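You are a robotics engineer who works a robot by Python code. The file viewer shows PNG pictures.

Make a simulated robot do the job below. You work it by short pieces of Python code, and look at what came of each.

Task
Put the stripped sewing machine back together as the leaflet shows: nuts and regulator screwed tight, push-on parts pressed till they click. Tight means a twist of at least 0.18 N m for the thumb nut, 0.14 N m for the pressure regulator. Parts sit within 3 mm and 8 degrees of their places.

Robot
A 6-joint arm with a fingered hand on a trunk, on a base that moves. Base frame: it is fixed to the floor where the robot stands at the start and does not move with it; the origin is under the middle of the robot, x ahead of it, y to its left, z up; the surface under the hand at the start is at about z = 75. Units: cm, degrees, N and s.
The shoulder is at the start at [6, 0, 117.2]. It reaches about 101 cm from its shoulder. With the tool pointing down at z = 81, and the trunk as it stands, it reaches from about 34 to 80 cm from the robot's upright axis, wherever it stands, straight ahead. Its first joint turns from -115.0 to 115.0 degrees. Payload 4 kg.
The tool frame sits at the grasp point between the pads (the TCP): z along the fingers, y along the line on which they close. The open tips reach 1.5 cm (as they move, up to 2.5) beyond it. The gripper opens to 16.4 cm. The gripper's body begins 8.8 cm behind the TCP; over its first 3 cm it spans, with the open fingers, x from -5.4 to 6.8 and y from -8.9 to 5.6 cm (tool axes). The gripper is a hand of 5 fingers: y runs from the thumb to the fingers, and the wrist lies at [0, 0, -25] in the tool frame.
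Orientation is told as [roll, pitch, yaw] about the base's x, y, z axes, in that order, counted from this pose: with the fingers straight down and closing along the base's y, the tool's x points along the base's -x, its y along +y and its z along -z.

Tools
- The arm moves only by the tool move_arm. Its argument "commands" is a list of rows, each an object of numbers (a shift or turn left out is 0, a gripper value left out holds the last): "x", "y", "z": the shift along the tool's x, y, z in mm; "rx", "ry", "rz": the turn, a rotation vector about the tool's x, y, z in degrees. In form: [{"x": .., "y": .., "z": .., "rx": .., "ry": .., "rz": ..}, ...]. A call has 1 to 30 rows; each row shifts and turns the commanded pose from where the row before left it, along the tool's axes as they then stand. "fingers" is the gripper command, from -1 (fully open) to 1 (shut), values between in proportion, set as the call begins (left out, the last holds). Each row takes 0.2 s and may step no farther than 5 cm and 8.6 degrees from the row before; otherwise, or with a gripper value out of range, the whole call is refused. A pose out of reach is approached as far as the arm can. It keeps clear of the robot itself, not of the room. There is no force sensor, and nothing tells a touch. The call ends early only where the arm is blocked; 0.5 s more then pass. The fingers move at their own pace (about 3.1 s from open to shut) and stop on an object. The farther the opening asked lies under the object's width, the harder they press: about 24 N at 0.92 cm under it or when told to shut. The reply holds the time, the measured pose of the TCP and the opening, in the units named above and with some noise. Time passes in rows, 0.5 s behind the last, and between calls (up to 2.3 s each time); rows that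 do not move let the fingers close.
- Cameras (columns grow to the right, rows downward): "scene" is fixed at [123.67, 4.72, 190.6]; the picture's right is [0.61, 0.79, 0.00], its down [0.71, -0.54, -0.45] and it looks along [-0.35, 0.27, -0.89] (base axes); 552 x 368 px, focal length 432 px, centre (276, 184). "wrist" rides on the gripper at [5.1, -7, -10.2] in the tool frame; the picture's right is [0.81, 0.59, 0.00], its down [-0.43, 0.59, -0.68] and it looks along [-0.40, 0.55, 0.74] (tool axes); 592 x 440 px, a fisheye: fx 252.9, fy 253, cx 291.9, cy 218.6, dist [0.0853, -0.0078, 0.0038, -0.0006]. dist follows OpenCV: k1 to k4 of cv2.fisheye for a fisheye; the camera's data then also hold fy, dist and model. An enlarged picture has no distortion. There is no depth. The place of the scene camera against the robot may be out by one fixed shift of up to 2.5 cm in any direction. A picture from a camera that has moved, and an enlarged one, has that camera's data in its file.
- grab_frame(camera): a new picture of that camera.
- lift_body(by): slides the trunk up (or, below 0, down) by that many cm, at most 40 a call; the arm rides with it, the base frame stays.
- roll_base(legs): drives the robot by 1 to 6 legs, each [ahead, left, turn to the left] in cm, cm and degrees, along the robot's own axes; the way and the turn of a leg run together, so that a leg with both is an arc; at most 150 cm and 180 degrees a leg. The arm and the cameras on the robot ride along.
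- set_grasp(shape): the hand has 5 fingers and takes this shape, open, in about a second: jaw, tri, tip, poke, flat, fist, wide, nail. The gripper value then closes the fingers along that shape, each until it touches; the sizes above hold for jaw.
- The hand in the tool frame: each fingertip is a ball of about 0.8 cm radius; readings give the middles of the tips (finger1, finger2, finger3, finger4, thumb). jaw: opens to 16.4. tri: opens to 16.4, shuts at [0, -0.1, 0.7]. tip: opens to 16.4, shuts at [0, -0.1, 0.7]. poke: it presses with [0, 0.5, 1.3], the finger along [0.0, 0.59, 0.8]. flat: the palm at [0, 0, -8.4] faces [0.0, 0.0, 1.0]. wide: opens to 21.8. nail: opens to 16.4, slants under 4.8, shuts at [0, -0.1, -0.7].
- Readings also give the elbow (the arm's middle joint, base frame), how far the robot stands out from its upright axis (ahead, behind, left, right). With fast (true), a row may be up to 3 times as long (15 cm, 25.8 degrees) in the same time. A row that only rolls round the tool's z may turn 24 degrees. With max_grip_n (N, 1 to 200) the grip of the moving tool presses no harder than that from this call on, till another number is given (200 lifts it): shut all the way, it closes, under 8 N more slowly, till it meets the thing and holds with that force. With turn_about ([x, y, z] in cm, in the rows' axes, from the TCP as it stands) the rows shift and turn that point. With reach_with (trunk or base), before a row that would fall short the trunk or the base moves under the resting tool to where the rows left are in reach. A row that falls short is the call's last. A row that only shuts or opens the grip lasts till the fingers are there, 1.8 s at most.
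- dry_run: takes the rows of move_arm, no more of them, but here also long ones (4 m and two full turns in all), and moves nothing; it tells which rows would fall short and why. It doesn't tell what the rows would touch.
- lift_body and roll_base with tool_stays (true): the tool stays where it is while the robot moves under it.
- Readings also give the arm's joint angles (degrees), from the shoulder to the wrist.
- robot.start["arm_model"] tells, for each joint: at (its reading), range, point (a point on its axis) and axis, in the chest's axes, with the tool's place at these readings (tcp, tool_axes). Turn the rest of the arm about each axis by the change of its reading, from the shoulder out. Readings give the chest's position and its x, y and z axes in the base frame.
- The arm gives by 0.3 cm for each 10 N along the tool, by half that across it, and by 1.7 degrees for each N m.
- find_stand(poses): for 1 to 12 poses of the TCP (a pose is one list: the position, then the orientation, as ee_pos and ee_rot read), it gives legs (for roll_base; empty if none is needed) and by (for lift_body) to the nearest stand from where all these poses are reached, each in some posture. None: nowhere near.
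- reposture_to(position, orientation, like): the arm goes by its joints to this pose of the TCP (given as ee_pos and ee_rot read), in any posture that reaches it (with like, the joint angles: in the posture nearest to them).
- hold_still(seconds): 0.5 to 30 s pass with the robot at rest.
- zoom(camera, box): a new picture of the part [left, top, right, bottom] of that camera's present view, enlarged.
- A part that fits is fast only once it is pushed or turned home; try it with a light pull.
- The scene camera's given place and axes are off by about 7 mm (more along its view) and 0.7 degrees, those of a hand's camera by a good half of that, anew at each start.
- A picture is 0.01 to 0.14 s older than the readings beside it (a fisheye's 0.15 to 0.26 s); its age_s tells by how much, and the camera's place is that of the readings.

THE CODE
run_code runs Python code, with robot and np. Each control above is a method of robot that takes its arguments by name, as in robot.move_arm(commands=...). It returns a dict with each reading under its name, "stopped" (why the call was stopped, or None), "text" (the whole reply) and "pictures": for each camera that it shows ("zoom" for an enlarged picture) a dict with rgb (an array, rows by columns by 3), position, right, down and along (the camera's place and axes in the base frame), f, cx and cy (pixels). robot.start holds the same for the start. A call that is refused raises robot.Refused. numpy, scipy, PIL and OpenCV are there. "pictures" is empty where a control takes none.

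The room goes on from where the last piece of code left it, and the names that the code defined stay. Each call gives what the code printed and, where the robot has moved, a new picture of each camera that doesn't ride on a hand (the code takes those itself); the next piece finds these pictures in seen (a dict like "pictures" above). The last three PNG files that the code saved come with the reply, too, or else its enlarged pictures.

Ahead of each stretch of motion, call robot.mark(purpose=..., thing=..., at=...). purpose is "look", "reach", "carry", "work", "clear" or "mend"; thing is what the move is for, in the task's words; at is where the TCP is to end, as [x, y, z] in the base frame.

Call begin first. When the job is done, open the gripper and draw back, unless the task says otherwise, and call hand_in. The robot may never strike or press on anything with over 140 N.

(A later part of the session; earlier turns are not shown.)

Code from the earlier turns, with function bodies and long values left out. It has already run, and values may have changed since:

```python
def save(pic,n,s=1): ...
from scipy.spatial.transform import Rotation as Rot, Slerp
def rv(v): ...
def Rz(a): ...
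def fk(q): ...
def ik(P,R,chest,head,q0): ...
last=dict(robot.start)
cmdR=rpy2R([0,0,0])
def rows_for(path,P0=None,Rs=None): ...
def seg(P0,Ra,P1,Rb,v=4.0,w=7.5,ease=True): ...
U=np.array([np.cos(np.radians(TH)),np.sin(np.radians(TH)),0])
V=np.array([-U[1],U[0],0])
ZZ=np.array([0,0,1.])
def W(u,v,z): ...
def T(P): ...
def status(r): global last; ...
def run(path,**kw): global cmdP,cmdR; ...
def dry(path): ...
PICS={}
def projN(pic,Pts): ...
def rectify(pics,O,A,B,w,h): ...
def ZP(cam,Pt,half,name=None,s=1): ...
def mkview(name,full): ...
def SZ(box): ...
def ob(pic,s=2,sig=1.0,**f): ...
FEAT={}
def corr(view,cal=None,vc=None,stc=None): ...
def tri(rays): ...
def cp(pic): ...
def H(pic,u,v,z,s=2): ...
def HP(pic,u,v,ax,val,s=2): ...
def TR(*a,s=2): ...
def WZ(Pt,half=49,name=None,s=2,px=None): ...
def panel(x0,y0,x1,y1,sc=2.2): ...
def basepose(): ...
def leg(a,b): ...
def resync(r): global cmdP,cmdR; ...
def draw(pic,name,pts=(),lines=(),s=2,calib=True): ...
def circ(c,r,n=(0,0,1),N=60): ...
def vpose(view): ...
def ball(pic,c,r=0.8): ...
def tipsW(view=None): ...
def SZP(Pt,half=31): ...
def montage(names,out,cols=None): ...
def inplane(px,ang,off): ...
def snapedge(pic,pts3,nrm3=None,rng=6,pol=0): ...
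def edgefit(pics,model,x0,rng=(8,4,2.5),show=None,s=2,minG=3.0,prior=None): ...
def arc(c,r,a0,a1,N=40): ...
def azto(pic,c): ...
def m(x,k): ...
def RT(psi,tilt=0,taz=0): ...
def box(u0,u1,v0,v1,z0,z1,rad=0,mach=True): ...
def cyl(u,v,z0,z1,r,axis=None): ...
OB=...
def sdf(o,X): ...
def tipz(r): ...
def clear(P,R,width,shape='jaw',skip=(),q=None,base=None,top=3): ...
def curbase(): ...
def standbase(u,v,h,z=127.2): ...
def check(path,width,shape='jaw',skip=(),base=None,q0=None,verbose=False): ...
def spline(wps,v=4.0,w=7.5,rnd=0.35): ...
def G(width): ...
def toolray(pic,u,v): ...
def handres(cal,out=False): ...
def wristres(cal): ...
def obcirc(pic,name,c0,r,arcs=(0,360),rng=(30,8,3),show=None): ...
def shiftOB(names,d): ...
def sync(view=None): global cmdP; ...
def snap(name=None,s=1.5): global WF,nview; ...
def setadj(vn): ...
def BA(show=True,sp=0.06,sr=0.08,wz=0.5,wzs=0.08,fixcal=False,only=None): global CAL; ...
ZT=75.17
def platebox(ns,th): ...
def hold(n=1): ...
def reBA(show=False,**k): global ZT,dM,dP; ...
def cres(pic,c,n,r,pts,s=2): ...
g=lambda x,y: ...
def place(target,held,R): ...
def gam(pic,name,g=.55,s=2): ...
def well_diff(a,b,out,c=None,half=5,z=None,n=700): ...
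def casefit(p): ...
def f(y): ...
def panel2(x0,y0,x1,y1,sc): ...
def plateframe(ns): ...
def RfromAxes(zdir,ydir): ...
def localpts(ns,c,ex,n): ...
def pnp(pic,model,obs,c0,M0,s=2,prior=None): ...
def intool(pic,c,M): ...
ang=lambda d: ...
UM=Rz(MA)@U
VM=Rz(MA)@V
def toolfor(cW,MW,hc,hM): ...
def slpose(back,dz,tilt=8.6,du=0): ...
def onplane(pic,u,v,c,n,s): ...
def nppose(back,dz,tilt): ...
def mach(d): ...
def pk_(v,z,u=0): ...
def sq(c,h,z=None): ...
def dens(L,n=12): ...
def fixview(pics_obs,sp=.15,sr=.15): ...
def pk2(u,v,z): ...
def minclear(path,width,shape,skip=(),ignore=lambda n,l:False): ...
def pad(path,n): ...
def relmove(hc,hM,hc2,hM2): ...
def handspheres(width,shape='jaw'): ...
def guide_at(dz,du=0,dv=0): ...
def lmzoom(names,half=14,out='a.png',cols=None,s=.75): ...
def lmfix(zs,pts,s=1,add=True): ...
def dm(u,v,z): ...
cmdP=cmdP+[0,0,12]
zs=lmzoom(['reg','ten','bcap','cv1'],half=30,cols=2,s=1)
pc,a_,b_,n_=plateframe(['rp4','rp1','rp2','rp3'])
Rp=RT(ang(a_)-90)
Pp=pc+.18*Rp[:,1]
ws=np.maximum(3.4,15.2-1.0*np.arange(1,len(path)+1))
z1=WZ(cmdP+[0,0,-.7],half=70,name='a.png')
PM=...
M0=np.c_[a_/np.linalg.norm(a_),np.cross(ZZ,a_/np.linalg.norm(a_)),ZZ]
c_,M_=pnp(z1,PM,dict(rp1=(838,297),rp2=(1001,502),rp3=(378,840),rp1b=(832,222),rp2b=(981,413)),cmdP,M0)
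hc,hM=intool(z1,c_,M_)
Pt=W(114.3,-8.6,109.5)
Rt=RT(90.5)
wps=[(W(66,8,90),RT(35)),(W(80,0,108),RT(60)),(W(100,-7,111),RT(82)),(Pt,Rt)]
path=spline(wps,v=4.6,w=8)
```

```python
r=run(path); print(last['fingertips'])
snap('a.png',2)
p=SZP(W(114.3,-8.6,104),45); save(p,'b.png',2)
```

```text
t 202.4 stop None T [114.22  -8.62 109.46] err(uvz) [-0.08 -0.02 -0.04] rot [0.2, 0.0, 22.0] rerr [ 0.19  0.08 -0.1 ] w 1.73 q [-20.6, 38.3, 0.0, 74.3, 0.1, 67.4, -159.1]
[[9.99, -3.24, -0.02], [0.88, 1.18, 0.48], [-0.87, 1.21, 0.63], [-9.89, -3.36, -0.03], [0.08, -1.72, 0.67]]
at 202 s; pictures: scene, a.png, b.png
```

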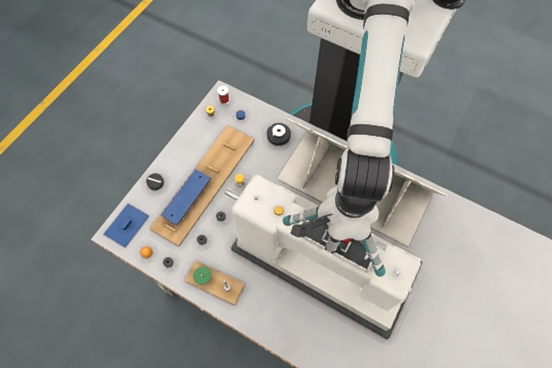

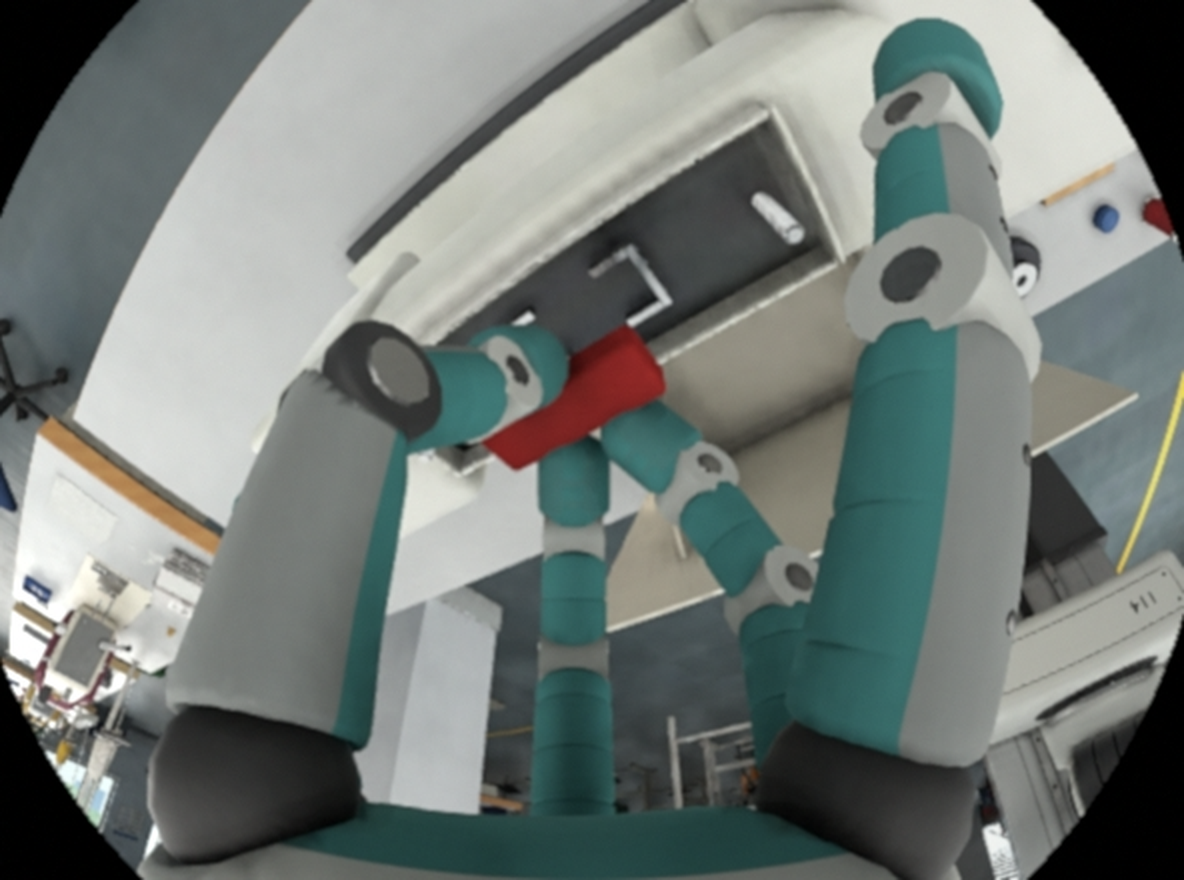

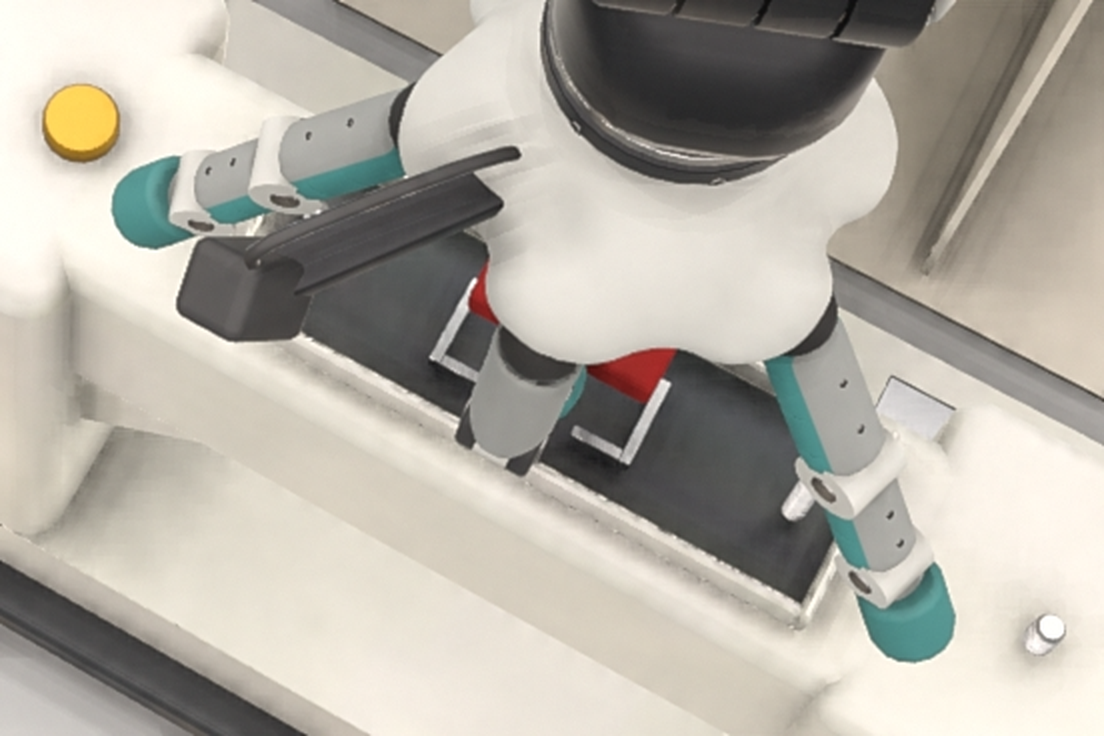

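```python
za=WZ(None,px=(305,145),half=42,name='a.png')
zb=WZ(None,px=(385,100),half=50); draw(zb,'b.png',pts=['stA','tr1','tr4'])
zsn=SZP(W(114.3,-8.6,104),31); save(zsn,'c.png',2)
```

```text
at 202 s; pictures: a.png, b.png, c.png
```

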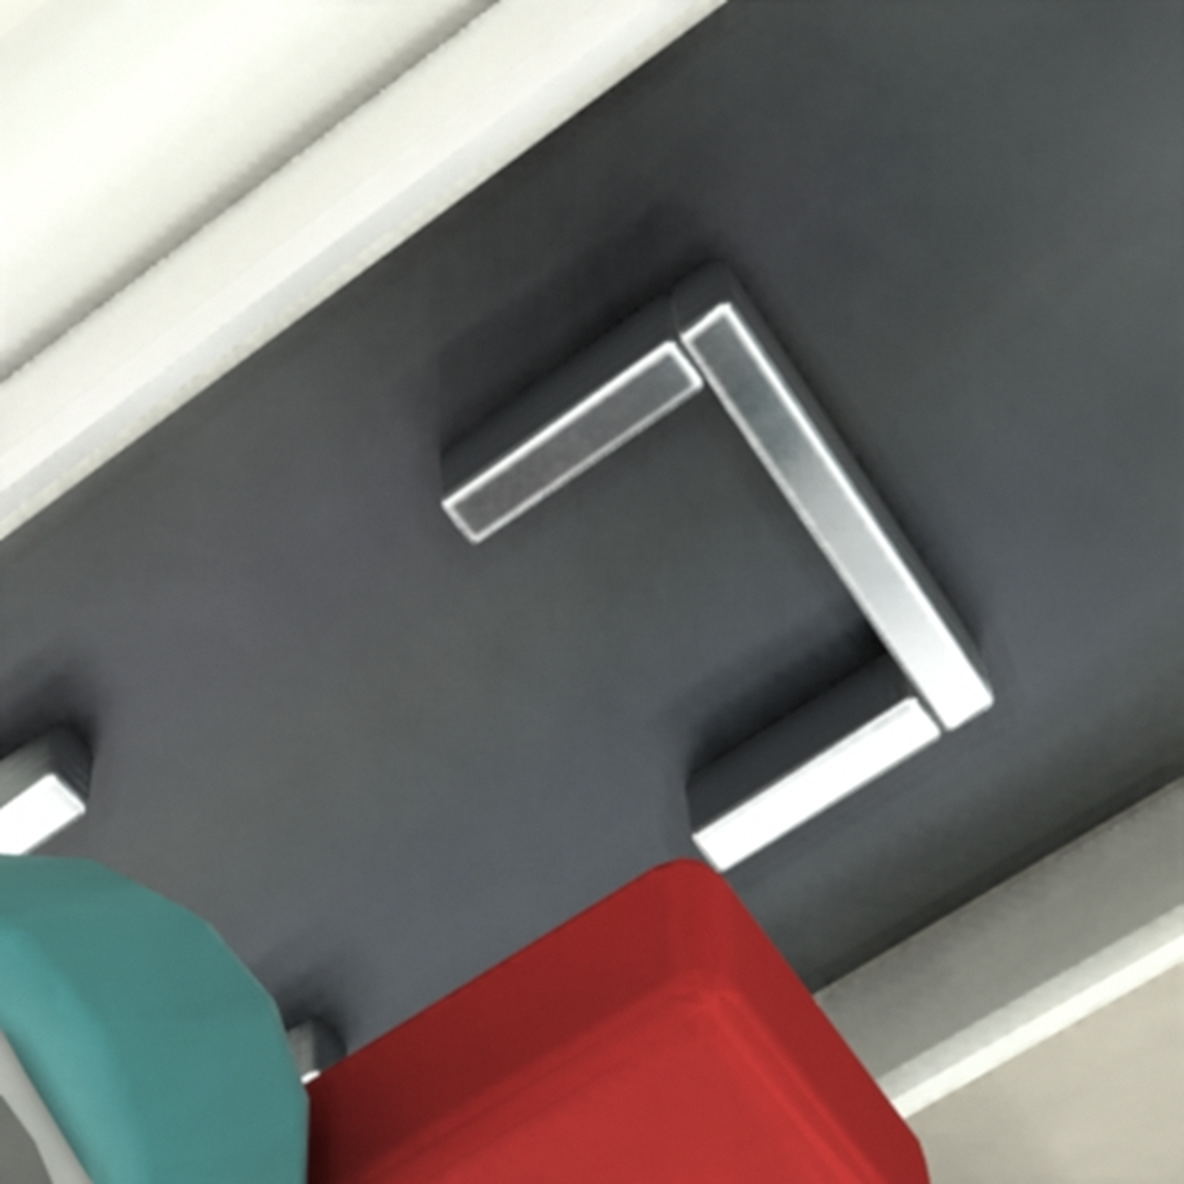

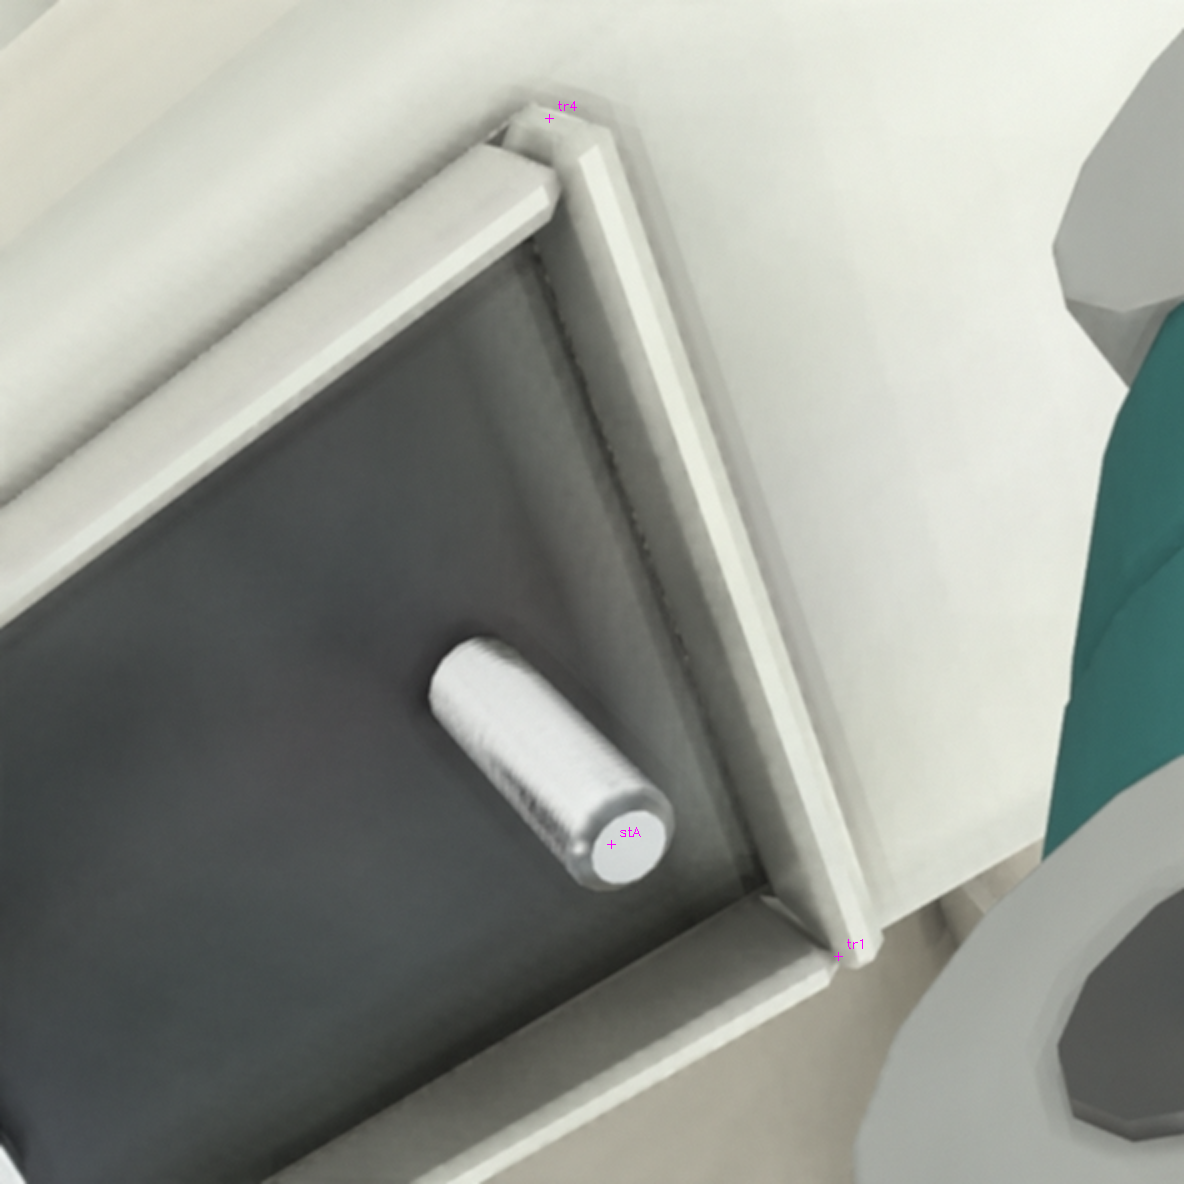

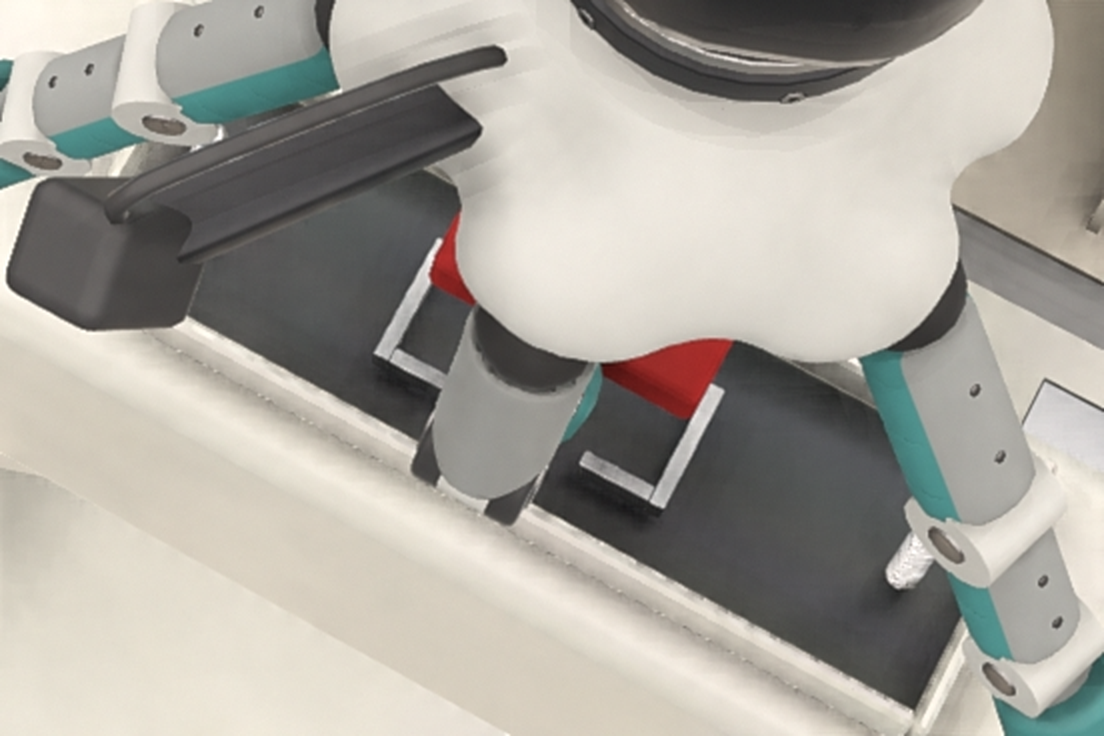

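```python
ob(za,hA1=(729,301),hA2=(996,702),hA1i=(706,383),hA2i=(914,694),hA3=(441,504),hA3i=(476,544),hA4i=(691,837),hB3=(51,772),hB3i=(86,809))
ob(zsn,hA1=(373,353),hA2=(438,239),hB1=(664,508),hB2=(725,391),hB3=(579,462),hB3i=(586,451))
ob(zb,stA=(629,846),trA1=(594,150),trA2=(866,962))
BA(show=['hA1','hA2','hB3','hB3i','stA','stB','stR','boss','spst','tr1','tr4'],wz=0.95,wzs=.08)
zt=np.mean([FEAT[n][2] for n in ('hA1','hA2','hB3','hB3i')])
for n,uv in dict(hA1=(729,301),hA2=(996,702),hA1i=(706,383),hA2i=(914,694),hA3=(441,504),hA3i=(476,544),hA4i=(691,837),hB3=(51,772),hB3i=(86,809)).items(): print(n,H(za,*uv,zt))
print([H(zsn,*uv,zt) for uv in ((664,508),(725,391))])
print('bracket base',HP(za,441,452,1,H(za,441,504,zt)[1]),'stud base',HP(zb,478,690,1,T(FEAT['stA'])[1]))
```

```text
cost 97.5 cal [ 0.02  0.39  0.94  0.03  0.01  0.05  0.36  1.34 -0.29 -0.13 -0.74 -0.41] sd wt [0.02 0.02 0.06] last view [ 0.03  0.   -0.01 -0.   -0.02  0.  ]
boss [100.32  -8.63 103.57] s:0.1 w1:0.2 w2:0.3
hA1 [111.38  -9.76 103.49] w64:0.0 s:0.1
hA2 [111.36  -7.25 103.46] w64:0.1 s:0.3
hB3 [115.44  -9.75 103.55] w64:0.1 s:0.3
hB3i [115.45  -9.47 103.49] w64:0.0 s:0.1
spst [ 94.51  -8.65 103.82] w3:0.0 s:0.2
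stA [107.21  -8.6  106.11] s:0.2 w1:0.4 w2:0.5 w64:0.0
stB [121.18  -8.49 106.13] s:0.3 w1:0.5 w2:0.6
stR [127.83  -8.42 104.42] s:0.1 w1:0.4 w2:0.5
tr1 [105.9   -5.94 104.13] s:1.3 w1:1.0
tr4 [105.93 -11.52 104.19] s:0.1 w1:0.1
hA1 [111.38  -9.76 103.5 ]
hA2 [111.35  -7.27 103.5 ]
hA1i [111.67  -9.5  103.5 ]
hA2i [111.66  -7.55 103.5 ]
hA3 [113.02  -9.74 103.5 ]
hA3i [113.    -9.48 103.5 ]
hA4i [113.    -7.52 103.5 ]
hB3 [115.46  -9.74 103.5 ]
hB3i [115.45  -9.47 103.5 ]
[array([117.09,  -9.69, 103.5 ]), array([117.07,  -7.22, 103.5 ])]
bracket base [113.01  -9.74 102.91] stud base [107.23  -8.6  103.18]
at 202 s; pictures: none, as the robot has not moved
```

```python
sync()
HC=W(114.23,-8.505,103.5); MP=np.c_[-UM,-VM,ZZ]
def pad_at(dz): return toolfor(HC+[0,0,1.0+dz],MP,hc,hM)
Pe,Re=pad_at(.4); Re=RT(90.55); Pe=HC+[0,0,1.4]-Re@hc; print(T(Pe))
r=run(spline([(Pe,Re)],v=1.0)); print(last['fingertips'])
snap()
za=WZ(FEAT['hA1']+1*V+1*U,half=55); draw(za,'a.png',pts=['hA1','hA2','hB3'])
zb=WZ(FEAT['stA'],half=50); draw(zb,'b.png',pts=['stA','tr1','tr4'],s=1.5)
```

```text
sync [-0.01 -0.06 -0.12]
[114.11  -8.35 105.58]
t 203.8 stop None T [114.18  -8.34 105.57] err(uvz) [ 0.07  0.02 -0.01] rot [0.2, 0.0, 22.0] rerr [ 0.19  0.08 -0.15] w 1.73 q [-20.6, 40.2, 0.0, 76.9, 0.1, 62.9, -159.1]
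[[9.99, -3.24, -0.02], [0.88, 1.18, 0.48], [-0.87, 1.21, 0.63], [-9.89, -3.36, -0.03], [0.08, -1.72, 0.67]]
at 204 s; pictures: scene, a.png, b.png
```

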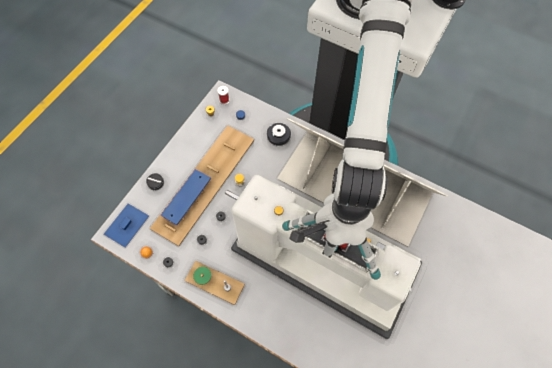

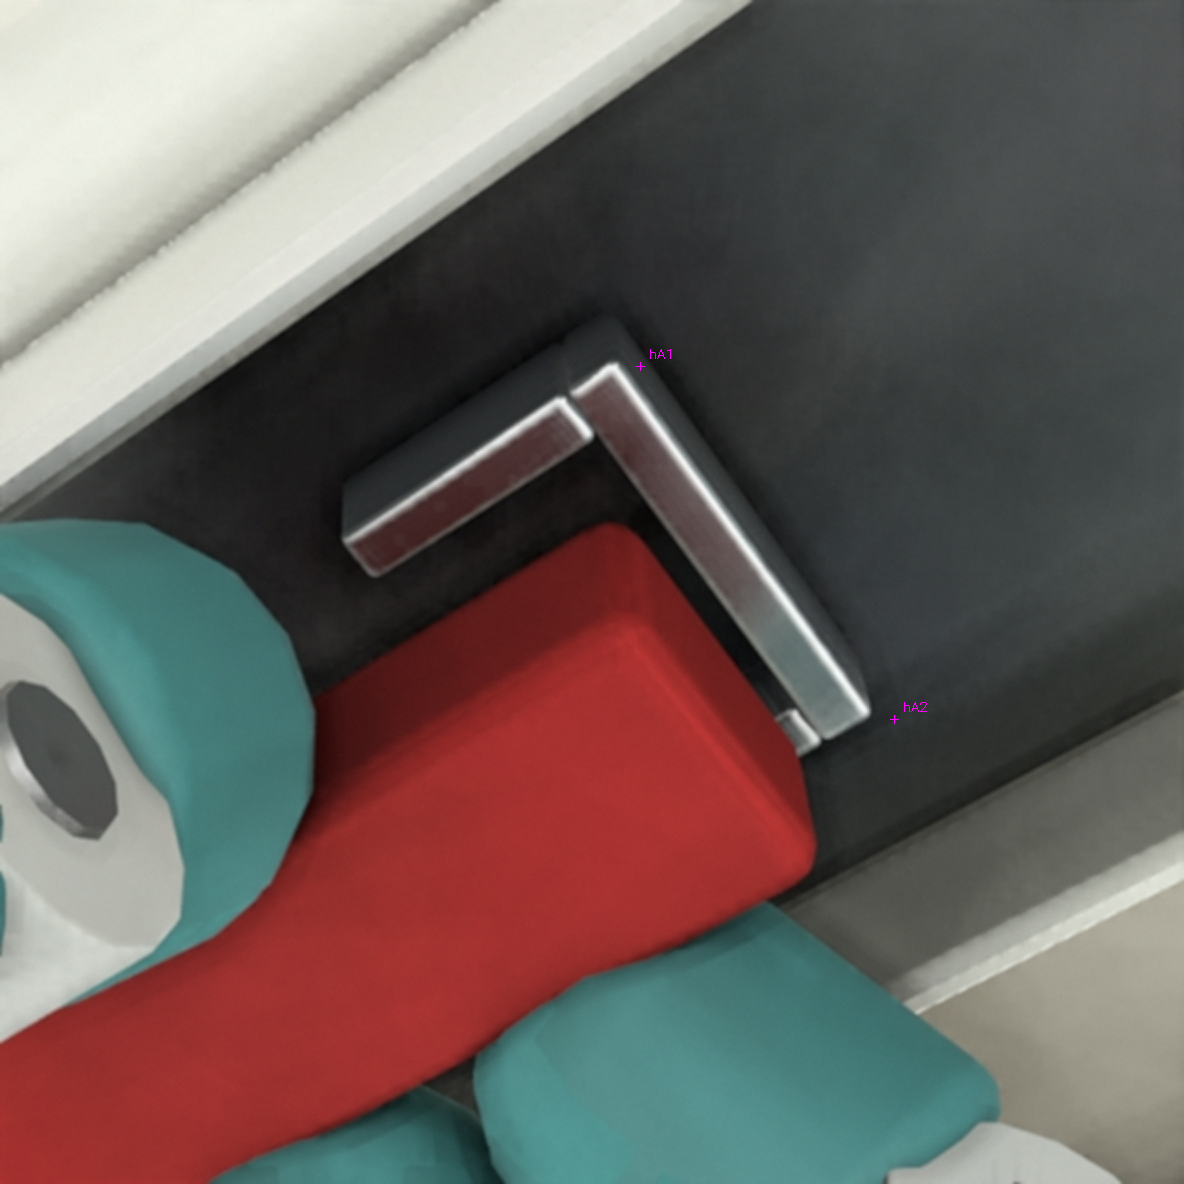

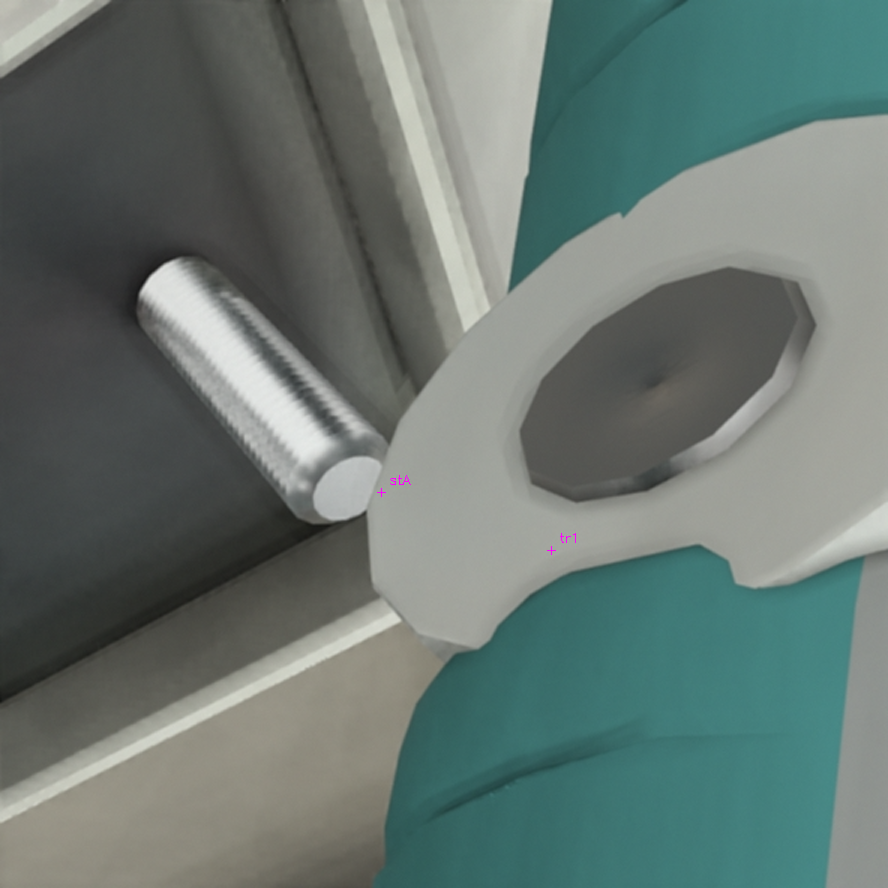

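```python
ob(za,hA1=(617,360),hA2=(872,714),hA1i=(597,435),hA2i=(796,706),hA3=(341,540),hA3i=(374,579))
ob(zb,s=1.5,stA=(349,488))
BA(show=['hA1','hA2','hA1i','hA2i','hA3','hA3i','hB3','hB3i','stA'],wz=0.95,wzs=.08)
c2,M2=pnp(za,PM,dict(rp1=(625,607),rp2=(826,865),rp1b=(617,511),rp2b=(798,745)),c_*0+cmdP,MP,prior=lambda c,M: np.r_[(intool(za,c,M)[0]-hc)*30,np.degrees(Rot.from_matrix(intool(za,c,M)[1]@hM.T).as_rotvec())*4])
print(intool(za,c2,M2)); 
hw=np.linalg.norm(FEAT['hA1i']-FEAT['hA2i']); gap=(FEAT['hB3i']-FEAT['hA3i'])@UM; arm=(FEAT['hA3i']-FEAT['hA1i'])@UM
HC=(FEAT['hA1i']+FEAT['hA2i'])/2+UM*(arm+gap/2); print(hw,gap,arm,T(HC),mach(c2-HC),ang(-M2[:,0]))
```

```text
cost 100.2 cal [ 0.02  0.39  0.94  0.04  0.01  0.04  0.48  1.32 -0.35 -0.12 -0.69 -0.4 ] sd wt [0.02 0.02 0.06] last view [-0.06  0.01  0.07  0.01  0.02  0.01]
hA1 [111.41  -9.79 103.49] w64:0.0 s:0.1 w65:0.0
hA1i [111.7   -9.53 103.52] w64:0.1 w65:0.1
hA2 [111.39  -7.29 103.48] w64:0.0 s:0.3 w65:0.0
hA2i [111.7   -7.56 103.46] w64:0.0 w65:0.0
hA3 [113.06  -9.75 103.45] w64:0.0 w65:0.0
hA3i [113.    -9.55 103.61] w64:0.0 w65:0.0
hB3 [115.47  -9.78 103.54] w64:0.1 s:0.3
hB3i [115.48  -9.49 103.49] w64:0.0 s:0.1
stA [107.26  -8.62 106.06] s:0.2 w1:0.6 w2:0.4 w64:0.1 w65:0.1
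pnp rms px 3.48
(array([-0.14, -0.12,  0.77]), array([[ 1.  , -0.  ,  0.  ],
       [-0.  , -1.  ,  0.03],
       [ 0.  , -0.03, -1.  ]]))
1.974275633708414 2.4759495591190293 1.3066608203875367 [114.24  -8.52 103.49] [-0.02  0.07  1.35] 0.4788214452575502
at 204 s; pictures: none, as the robot has not moved
```

```python
P0=cmdP+.03*UM-.04*VM; R0_=cmdR.copy()
r=run([(P0+[0,0,-z],R0_) for z in (.1,.3,.5,.65)]); print(last['fingertips'])
robot.mark(purpose='clear',thing='red felt pad',at=[float(x) for x in P0+[0,0,2]])
r=run(hold(),fingers=G(2.6)); print(last['fingertips'])
r=run([(P0+[0,0,z],R0_) for z in (-.3,.5,1.4,2)])
snap()
za=WZ(HC,half=70); draw(za,'a.png',pts=['hA1','hA2','hB3'])
```

```text
t 204.7 stop None T [114.11  -8.42 105.19] err(uvz) [-0.03 -0.03  0.26] rot [0.1, 0.0, 22.0] rerr [ 0.09  0.04 -0.15] w 1.73 q [-20.6, 40.5, 0.0, 77.0, 0.1, 62.4, -159.1]
[[9.99, -3.24, -0.02], [0.88, 1.18, 0.48], [-0.87, 1.21, 0.63], [-9.89, -3.36, -0.03], [0.08, -1.72, 0.67]]
t 206.2 stop None T [114.1   -8.39 105.15] err(uvz) [-0.04  0.    0.22] rot [0.2, 0.0, 22.0] rerr [ 0.19  0.08 -0.15] w 2.9 q [-20.6, 40.6, 0.0, 77.0, 0.1, 62.5, -159.1]
[[9.99, -3.24, -0.02], [1.15, 1.5, 0.55], [-1.27, 1.53, 0.63], [-9.89, -3.36, -0.03], [-0.01, -1.89, 0.51]]
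t 207.5 stop None T [114.1   -8.26 107.65] err(uvz) [-0.04  0.13  0.07] rot [0.1, 0.0, 22.0] rerr [ 0.09  0.04 -0.15] w 2.42 q [-20.6, 38.9, 0.0, 75.9, 0.1, 65.1, -159.1]
at 208 s; pictures: scene, a.png
```

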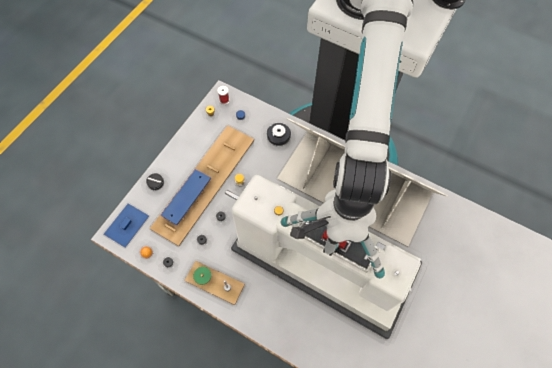

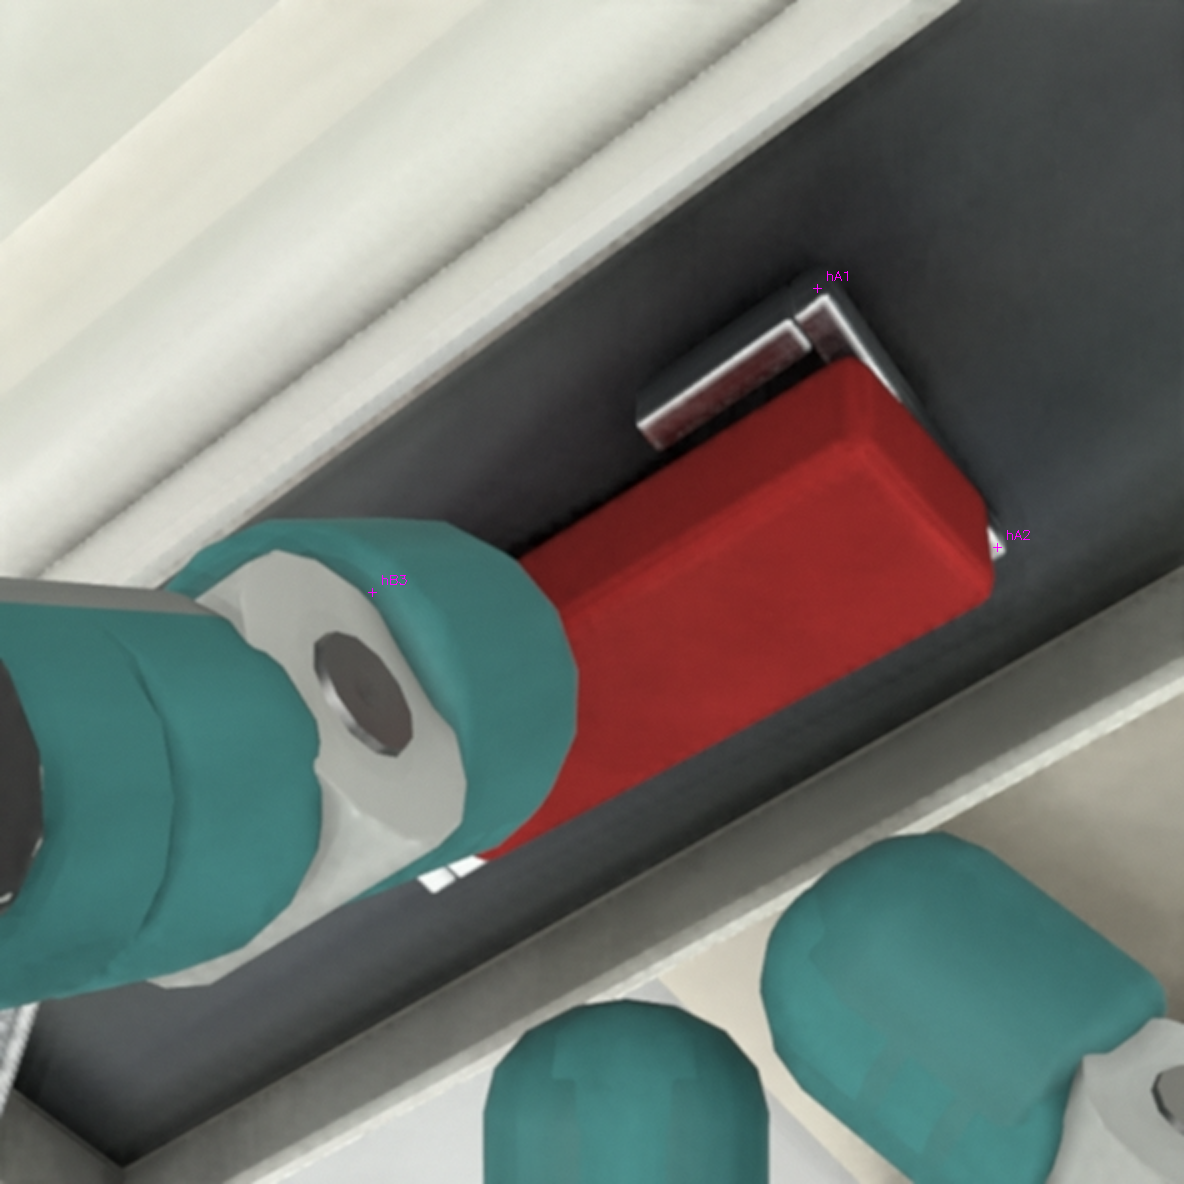

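```python
fixview([(za,dict(hA1=(829,292),hA2=(1008,551),hA3=(636,424)))],sp=.1,sr=.05)
c2,M2=pnp(za,PM,dict(rp1=(866,432),rp2=(1003,588),rp1b=(852,348),rp2b=(987,499)),HC+[0,0,.7],MP,prior=lambda c,M: np.r_[(mach(c-HC)[1])*10,(c+M@np.array([-2.5,0,-1.]))[2]*20-102.9*20,np.degrees(M[2,1])*1,np.degrees(M[:,0]@VM)*1])
print(mach(c2-HC),mach(M2[:,0]),mach(M2[:,2]),[mach(c2+M2@np.array(p)-HC) for p in ((2.5,0,-1),(-2.5,0,-1))])
zsn=SZP(W(114.3,-8.6,104),31); save(zsn,'c.png',2)
print(last['fingertips'],mach(vpose(WF['view'])[0]-HC),mach(cmdP-HC))
draw(za,'a.png',lines=[[c2+M2@np.array(p) for p in ((2.5,.9,0),(2.5,-.9,0),(-2.5,-.9,0),(-2.5,.9,0),(2.5,.9,0),(2.5,.9,-1),(-2.5,.9,-1))]],s=1.5)
```

```text
fix [ 0.05 -0.05 -0.03] [-0. -0. -0.] res mm [0.06 0.06 0.08]
pnp rms px 3.37
[-0.28  0.24  0.65] [-0.99 -0.04  0.11] [0.1  0.18 0.98] [array([-2.86, -0.03, -0.06]), array([ 2.1 ,  0.15, -0.59])]
[[10.44, -3.39, -0.45], [1.12, 1.49, 0.62], [-1.07, 1.52, 0.66], [-10.43, -3.41, -0.46], [-0.09, -1.92, 0.64]] [-0.11  0.13  4.06] [-0.1   0.13  4.09]
at 208 s; pictures: c.png, a.png
```

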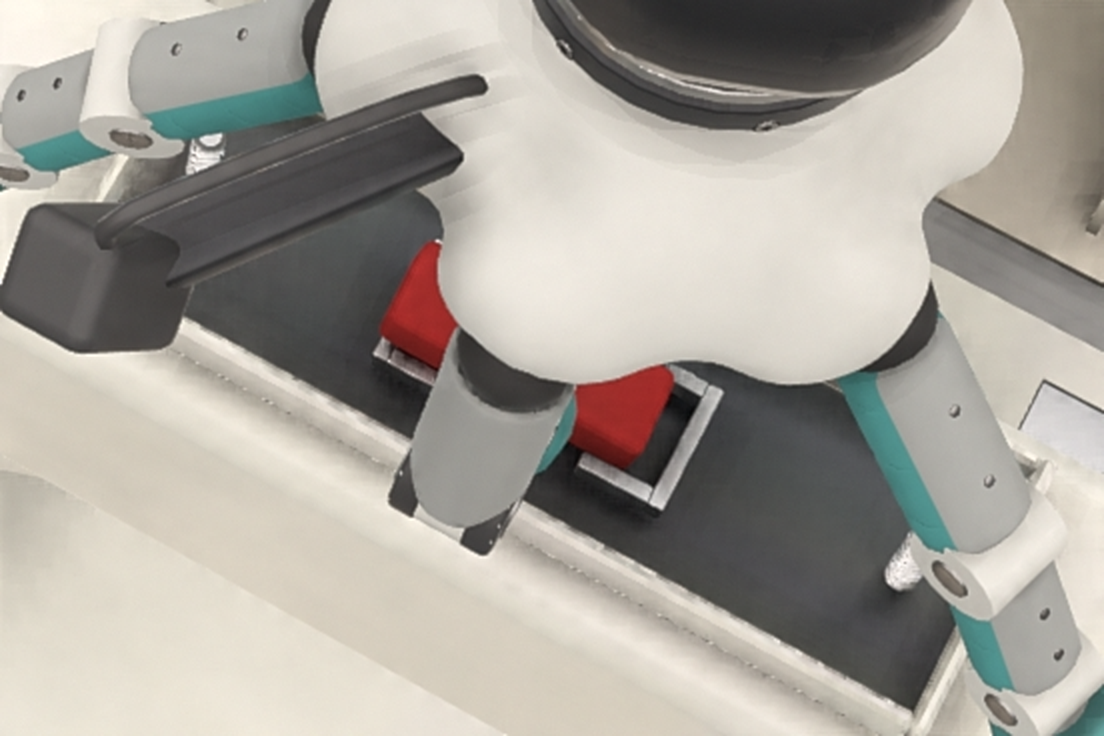

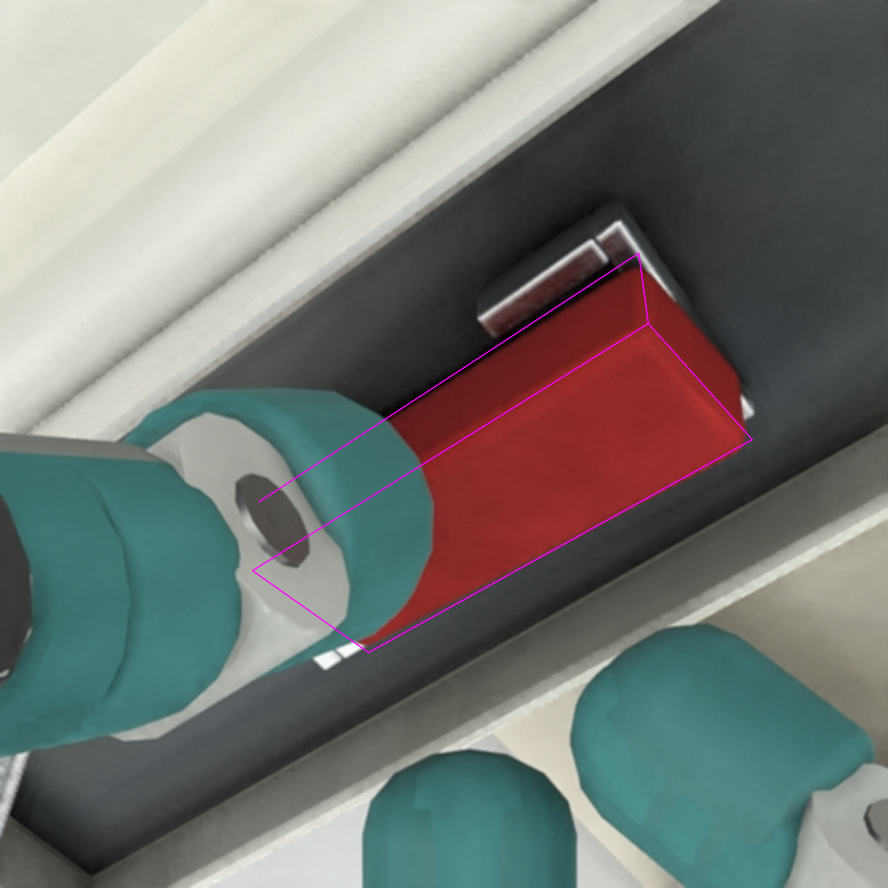

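```python
Rq=RT(81); tT=np.array([0,-2.4,.63])
def th_(u,v,z): return (HC+u*UM+v*VM+[0,0,z]-Rq@tT,Rq)
OB['tray']=box(105.95,122.55,-11.3,-5.7,102,102.9)
OB['trayF']=box(105.95,122.55,-5.95,-5.65,102.9,104.15); OB['trayR']=box(105.95,122.55,-11.25,-10.95,102.9,104.15)
OB['trayA']=box(105.85,106.15,-11.25,-5.65,102.9,104.15); OB['trayB']=box(122.3,122.6,-11.25,-5.65,102.9,104.15)
for n in ('stA','stB'): t=T(FEAT[n]); OB[n]=cyl(t[0],t[1],102.9,t[2],.33)
path=spline([th_(-4.1,.1,2.6),th_(-4.05,.1,.97)],v=1.3,w=4)+[th_(u,.08,.97) for u in (-3.8,-3.5,-3.25,-3.08,-3.0)]
print(minclear(path,3.2,'tri',skip=('tray','arm')),len(path))
robot.mark(purpose='mend',thing='red felt pad',at=[float(x) for x in path[-1][0]])
r=run(path,fingers=G(3.2)); print(last['fingertips'])
snap()
za=WZ(HC,half=70); draw(za,'a.png',pts=['hA1','hA2','hB3'])
```

```text
(0.6, 'trayF', 'tip3') 11
t 210.0 stop None T [111.54  -5.97 105.18] err(uvz) [-0.08  0.13  0.09] rot [0.3, 0.2, 12.6] rerr [ 0.25  0.26 -0.  ] w 3.18 q [-19.1, 35.8, 0.0, 84.9, 0.1, 59.5, -151.2]
[[11.22, -3.57, -1.05], [1.41, 1.83, 0.73], [-1.39, 1.89, 0.72], [-11.22, -3.63, -1.0], [0.04, -2.34, 0.57]]
at 210 s; pictures: scene, a.png
```

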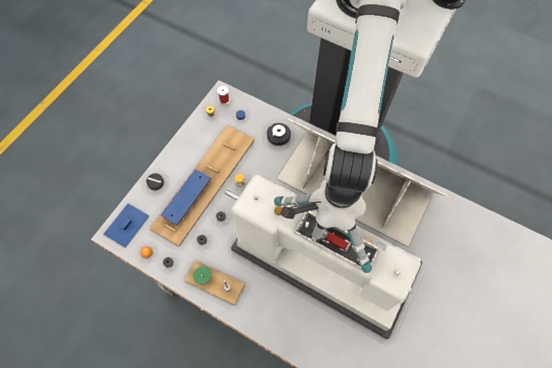

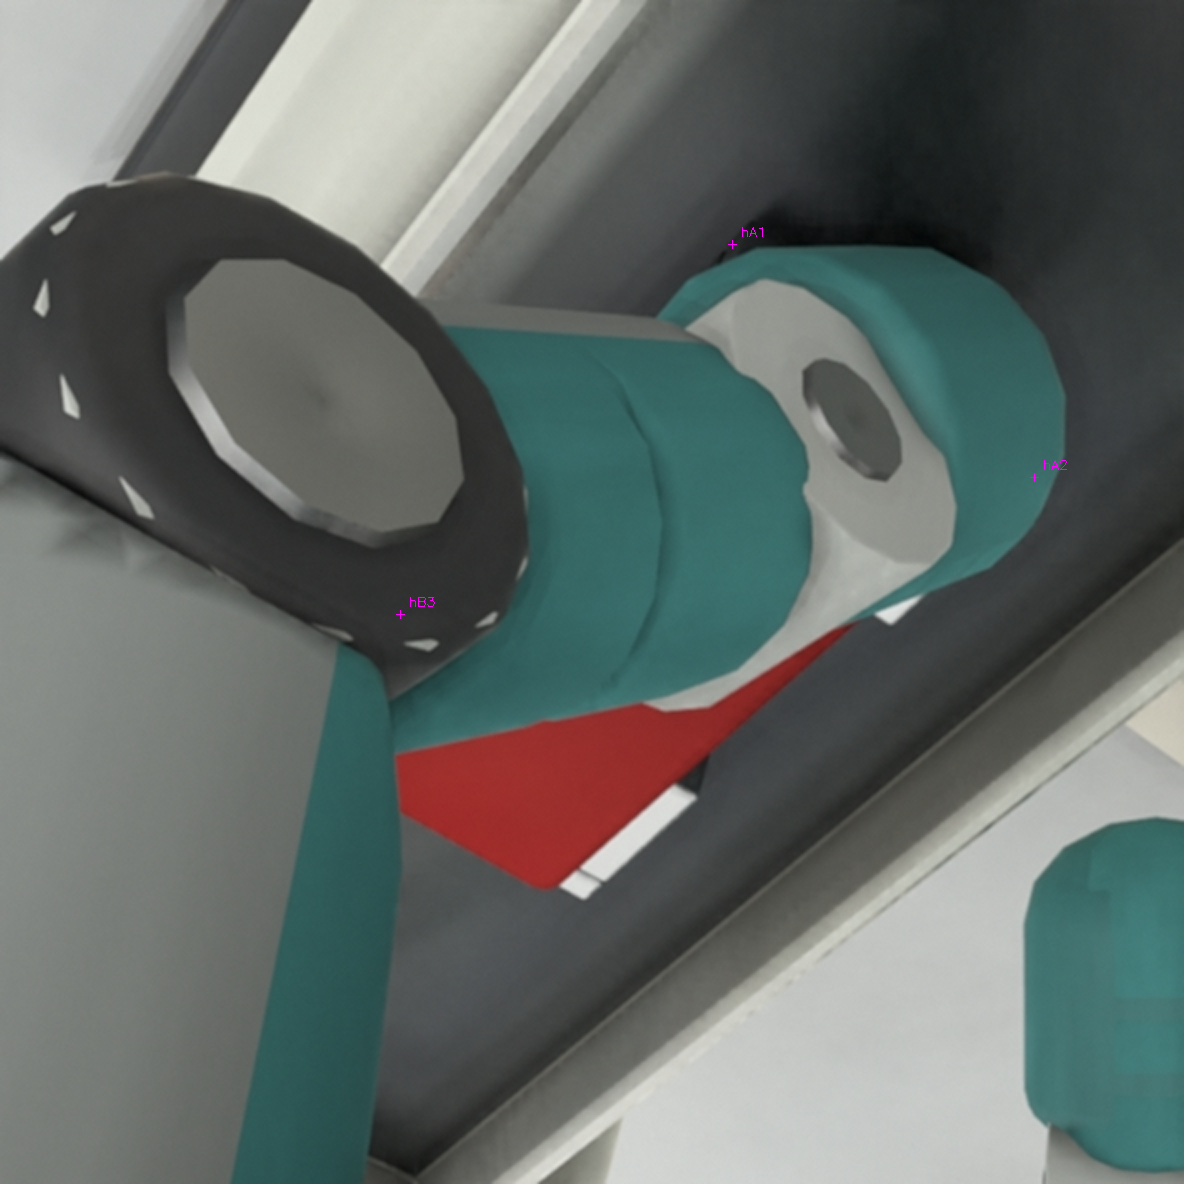

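```python
zsn=SZP(W(114.3,-8.6,104),20); 
def boxlines(c,M,h):
    a,b,z=h; P=lambda i,j,k:c+M@np.array([i*a,j*b,k*z])
    return [[P(1,1,0),P(1,-1,0),P(-1,-1,0),P(-1,1,0),P(1,1,0)]]
draw(zsn,'a.png',lines=boxlines(HC+[0,0,.45],MP,(2.5,.9,1)),pts=['hA1','hA2','hB3'],s=2)
```

```text
at 210 s; pictures: a.png
```

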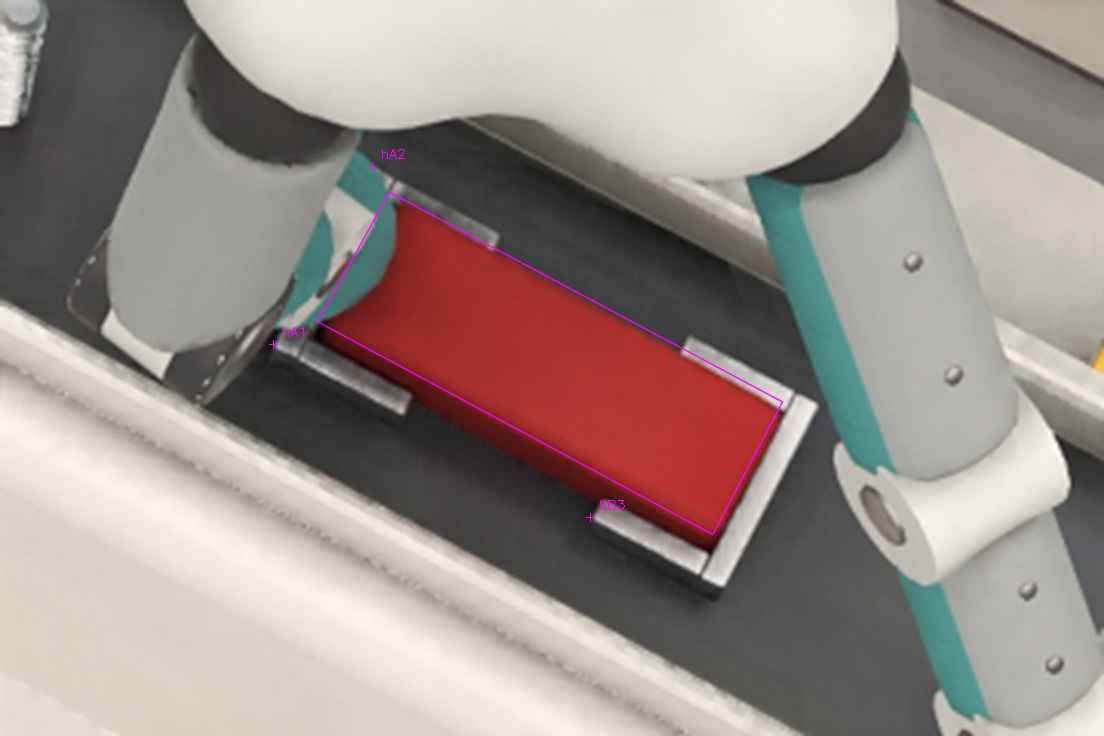

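```python
OB['pad']=box(111.75,116.75,-9.3,-7.5,102.9,103.95)
cvc=(FEAT['cv1']+FEAT['cv2'])/2; cd=(FEAT['cv1']-FEAT['cv2'])*[1,1,0]; cd/=np.linalg.norm(cd); print(T(cvc),ang(cd))
Rc=RT(ang(cd)-90); Pc=cvc+.42*Rc[:,1]+[0,0,.5]
wps=[(cmdP+[0,0,2.5]-.3*UM,cmdR),(W(104,-6.5,110.5),RT(70)),(W(84,-8,108),RT(35)),(W(72,-8.8,92),RT(8)),(Pc+[0,0,3],Rc)]
path=spline(wps,v=4.6,w=8.3); ws=np.minimum(7.6,3.2+np.arange(len(path))); check(path,ws,'tri',skip=('pad',)); print(len(path))
print(clear(Pc,Rc,7.6,'tri',top=4))
```

```text
[70.14 -8.88 77.34] 90.28096620336558
ikerr 0.00 q end [  19.   63.    0.   75.   -0.   41. -109.] j6 [41. 63.] maxstep 5.0 [(1.3, 'stA', 'nail'), (1.7, 'trayF', 'nail'), (2.3, 'p_cover', 'nail'), (2.5, 'tray', 'nail')]
15
[(0.3, 'p_rack', 'nail'), (0.5, 'p_cover', 'tip2'), (1.2, 'table', 'nail'), (2.8, 'p_face', 'tip4')]
at 210 s; pictures: none, as the robot has not moved
```

```python
robot.mark(purpose='reach',thing='top cover',at=[float(x) for x in Pc])
r=run(path,fingers=G(7.6)); print(last['fingertips'])
snap('a.png',1.5)
zs=lmzoom(['cv1','cv2','nut1','nut2'],half=25,cols=2,s=1,out='b.png')
zsn=SZP(W(114.3,-8.6,104),40); draw(zsn,'c.png',lines=boxlines(HC+[0,0,.45],MP,(2.5,.9,1)),pts=['hA1','hA2','hB3','stA','stB'],s=2)
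```

```text
t 213.6 stop None T [70.39 -8.69 81.03] err(uvz) [-0.17  0.18  0.19] rot [-0.1, 0.2, -68.1] rerr [0.15 0.17 0.02] w 7.51 q [19.6, 63.0, 0.0, 75.5, -0.2, 41.6, -109.0]
[[11.22, -3.57, -1.05], [2.76, 3.74, 0.72], [-2.68, 3.68, 0.69], [-11.22, -3.63, -1.0], [-0.03, -4.64, 0.7]]
at 214 s; pictures: scene, a.png, b.png, c.png
```

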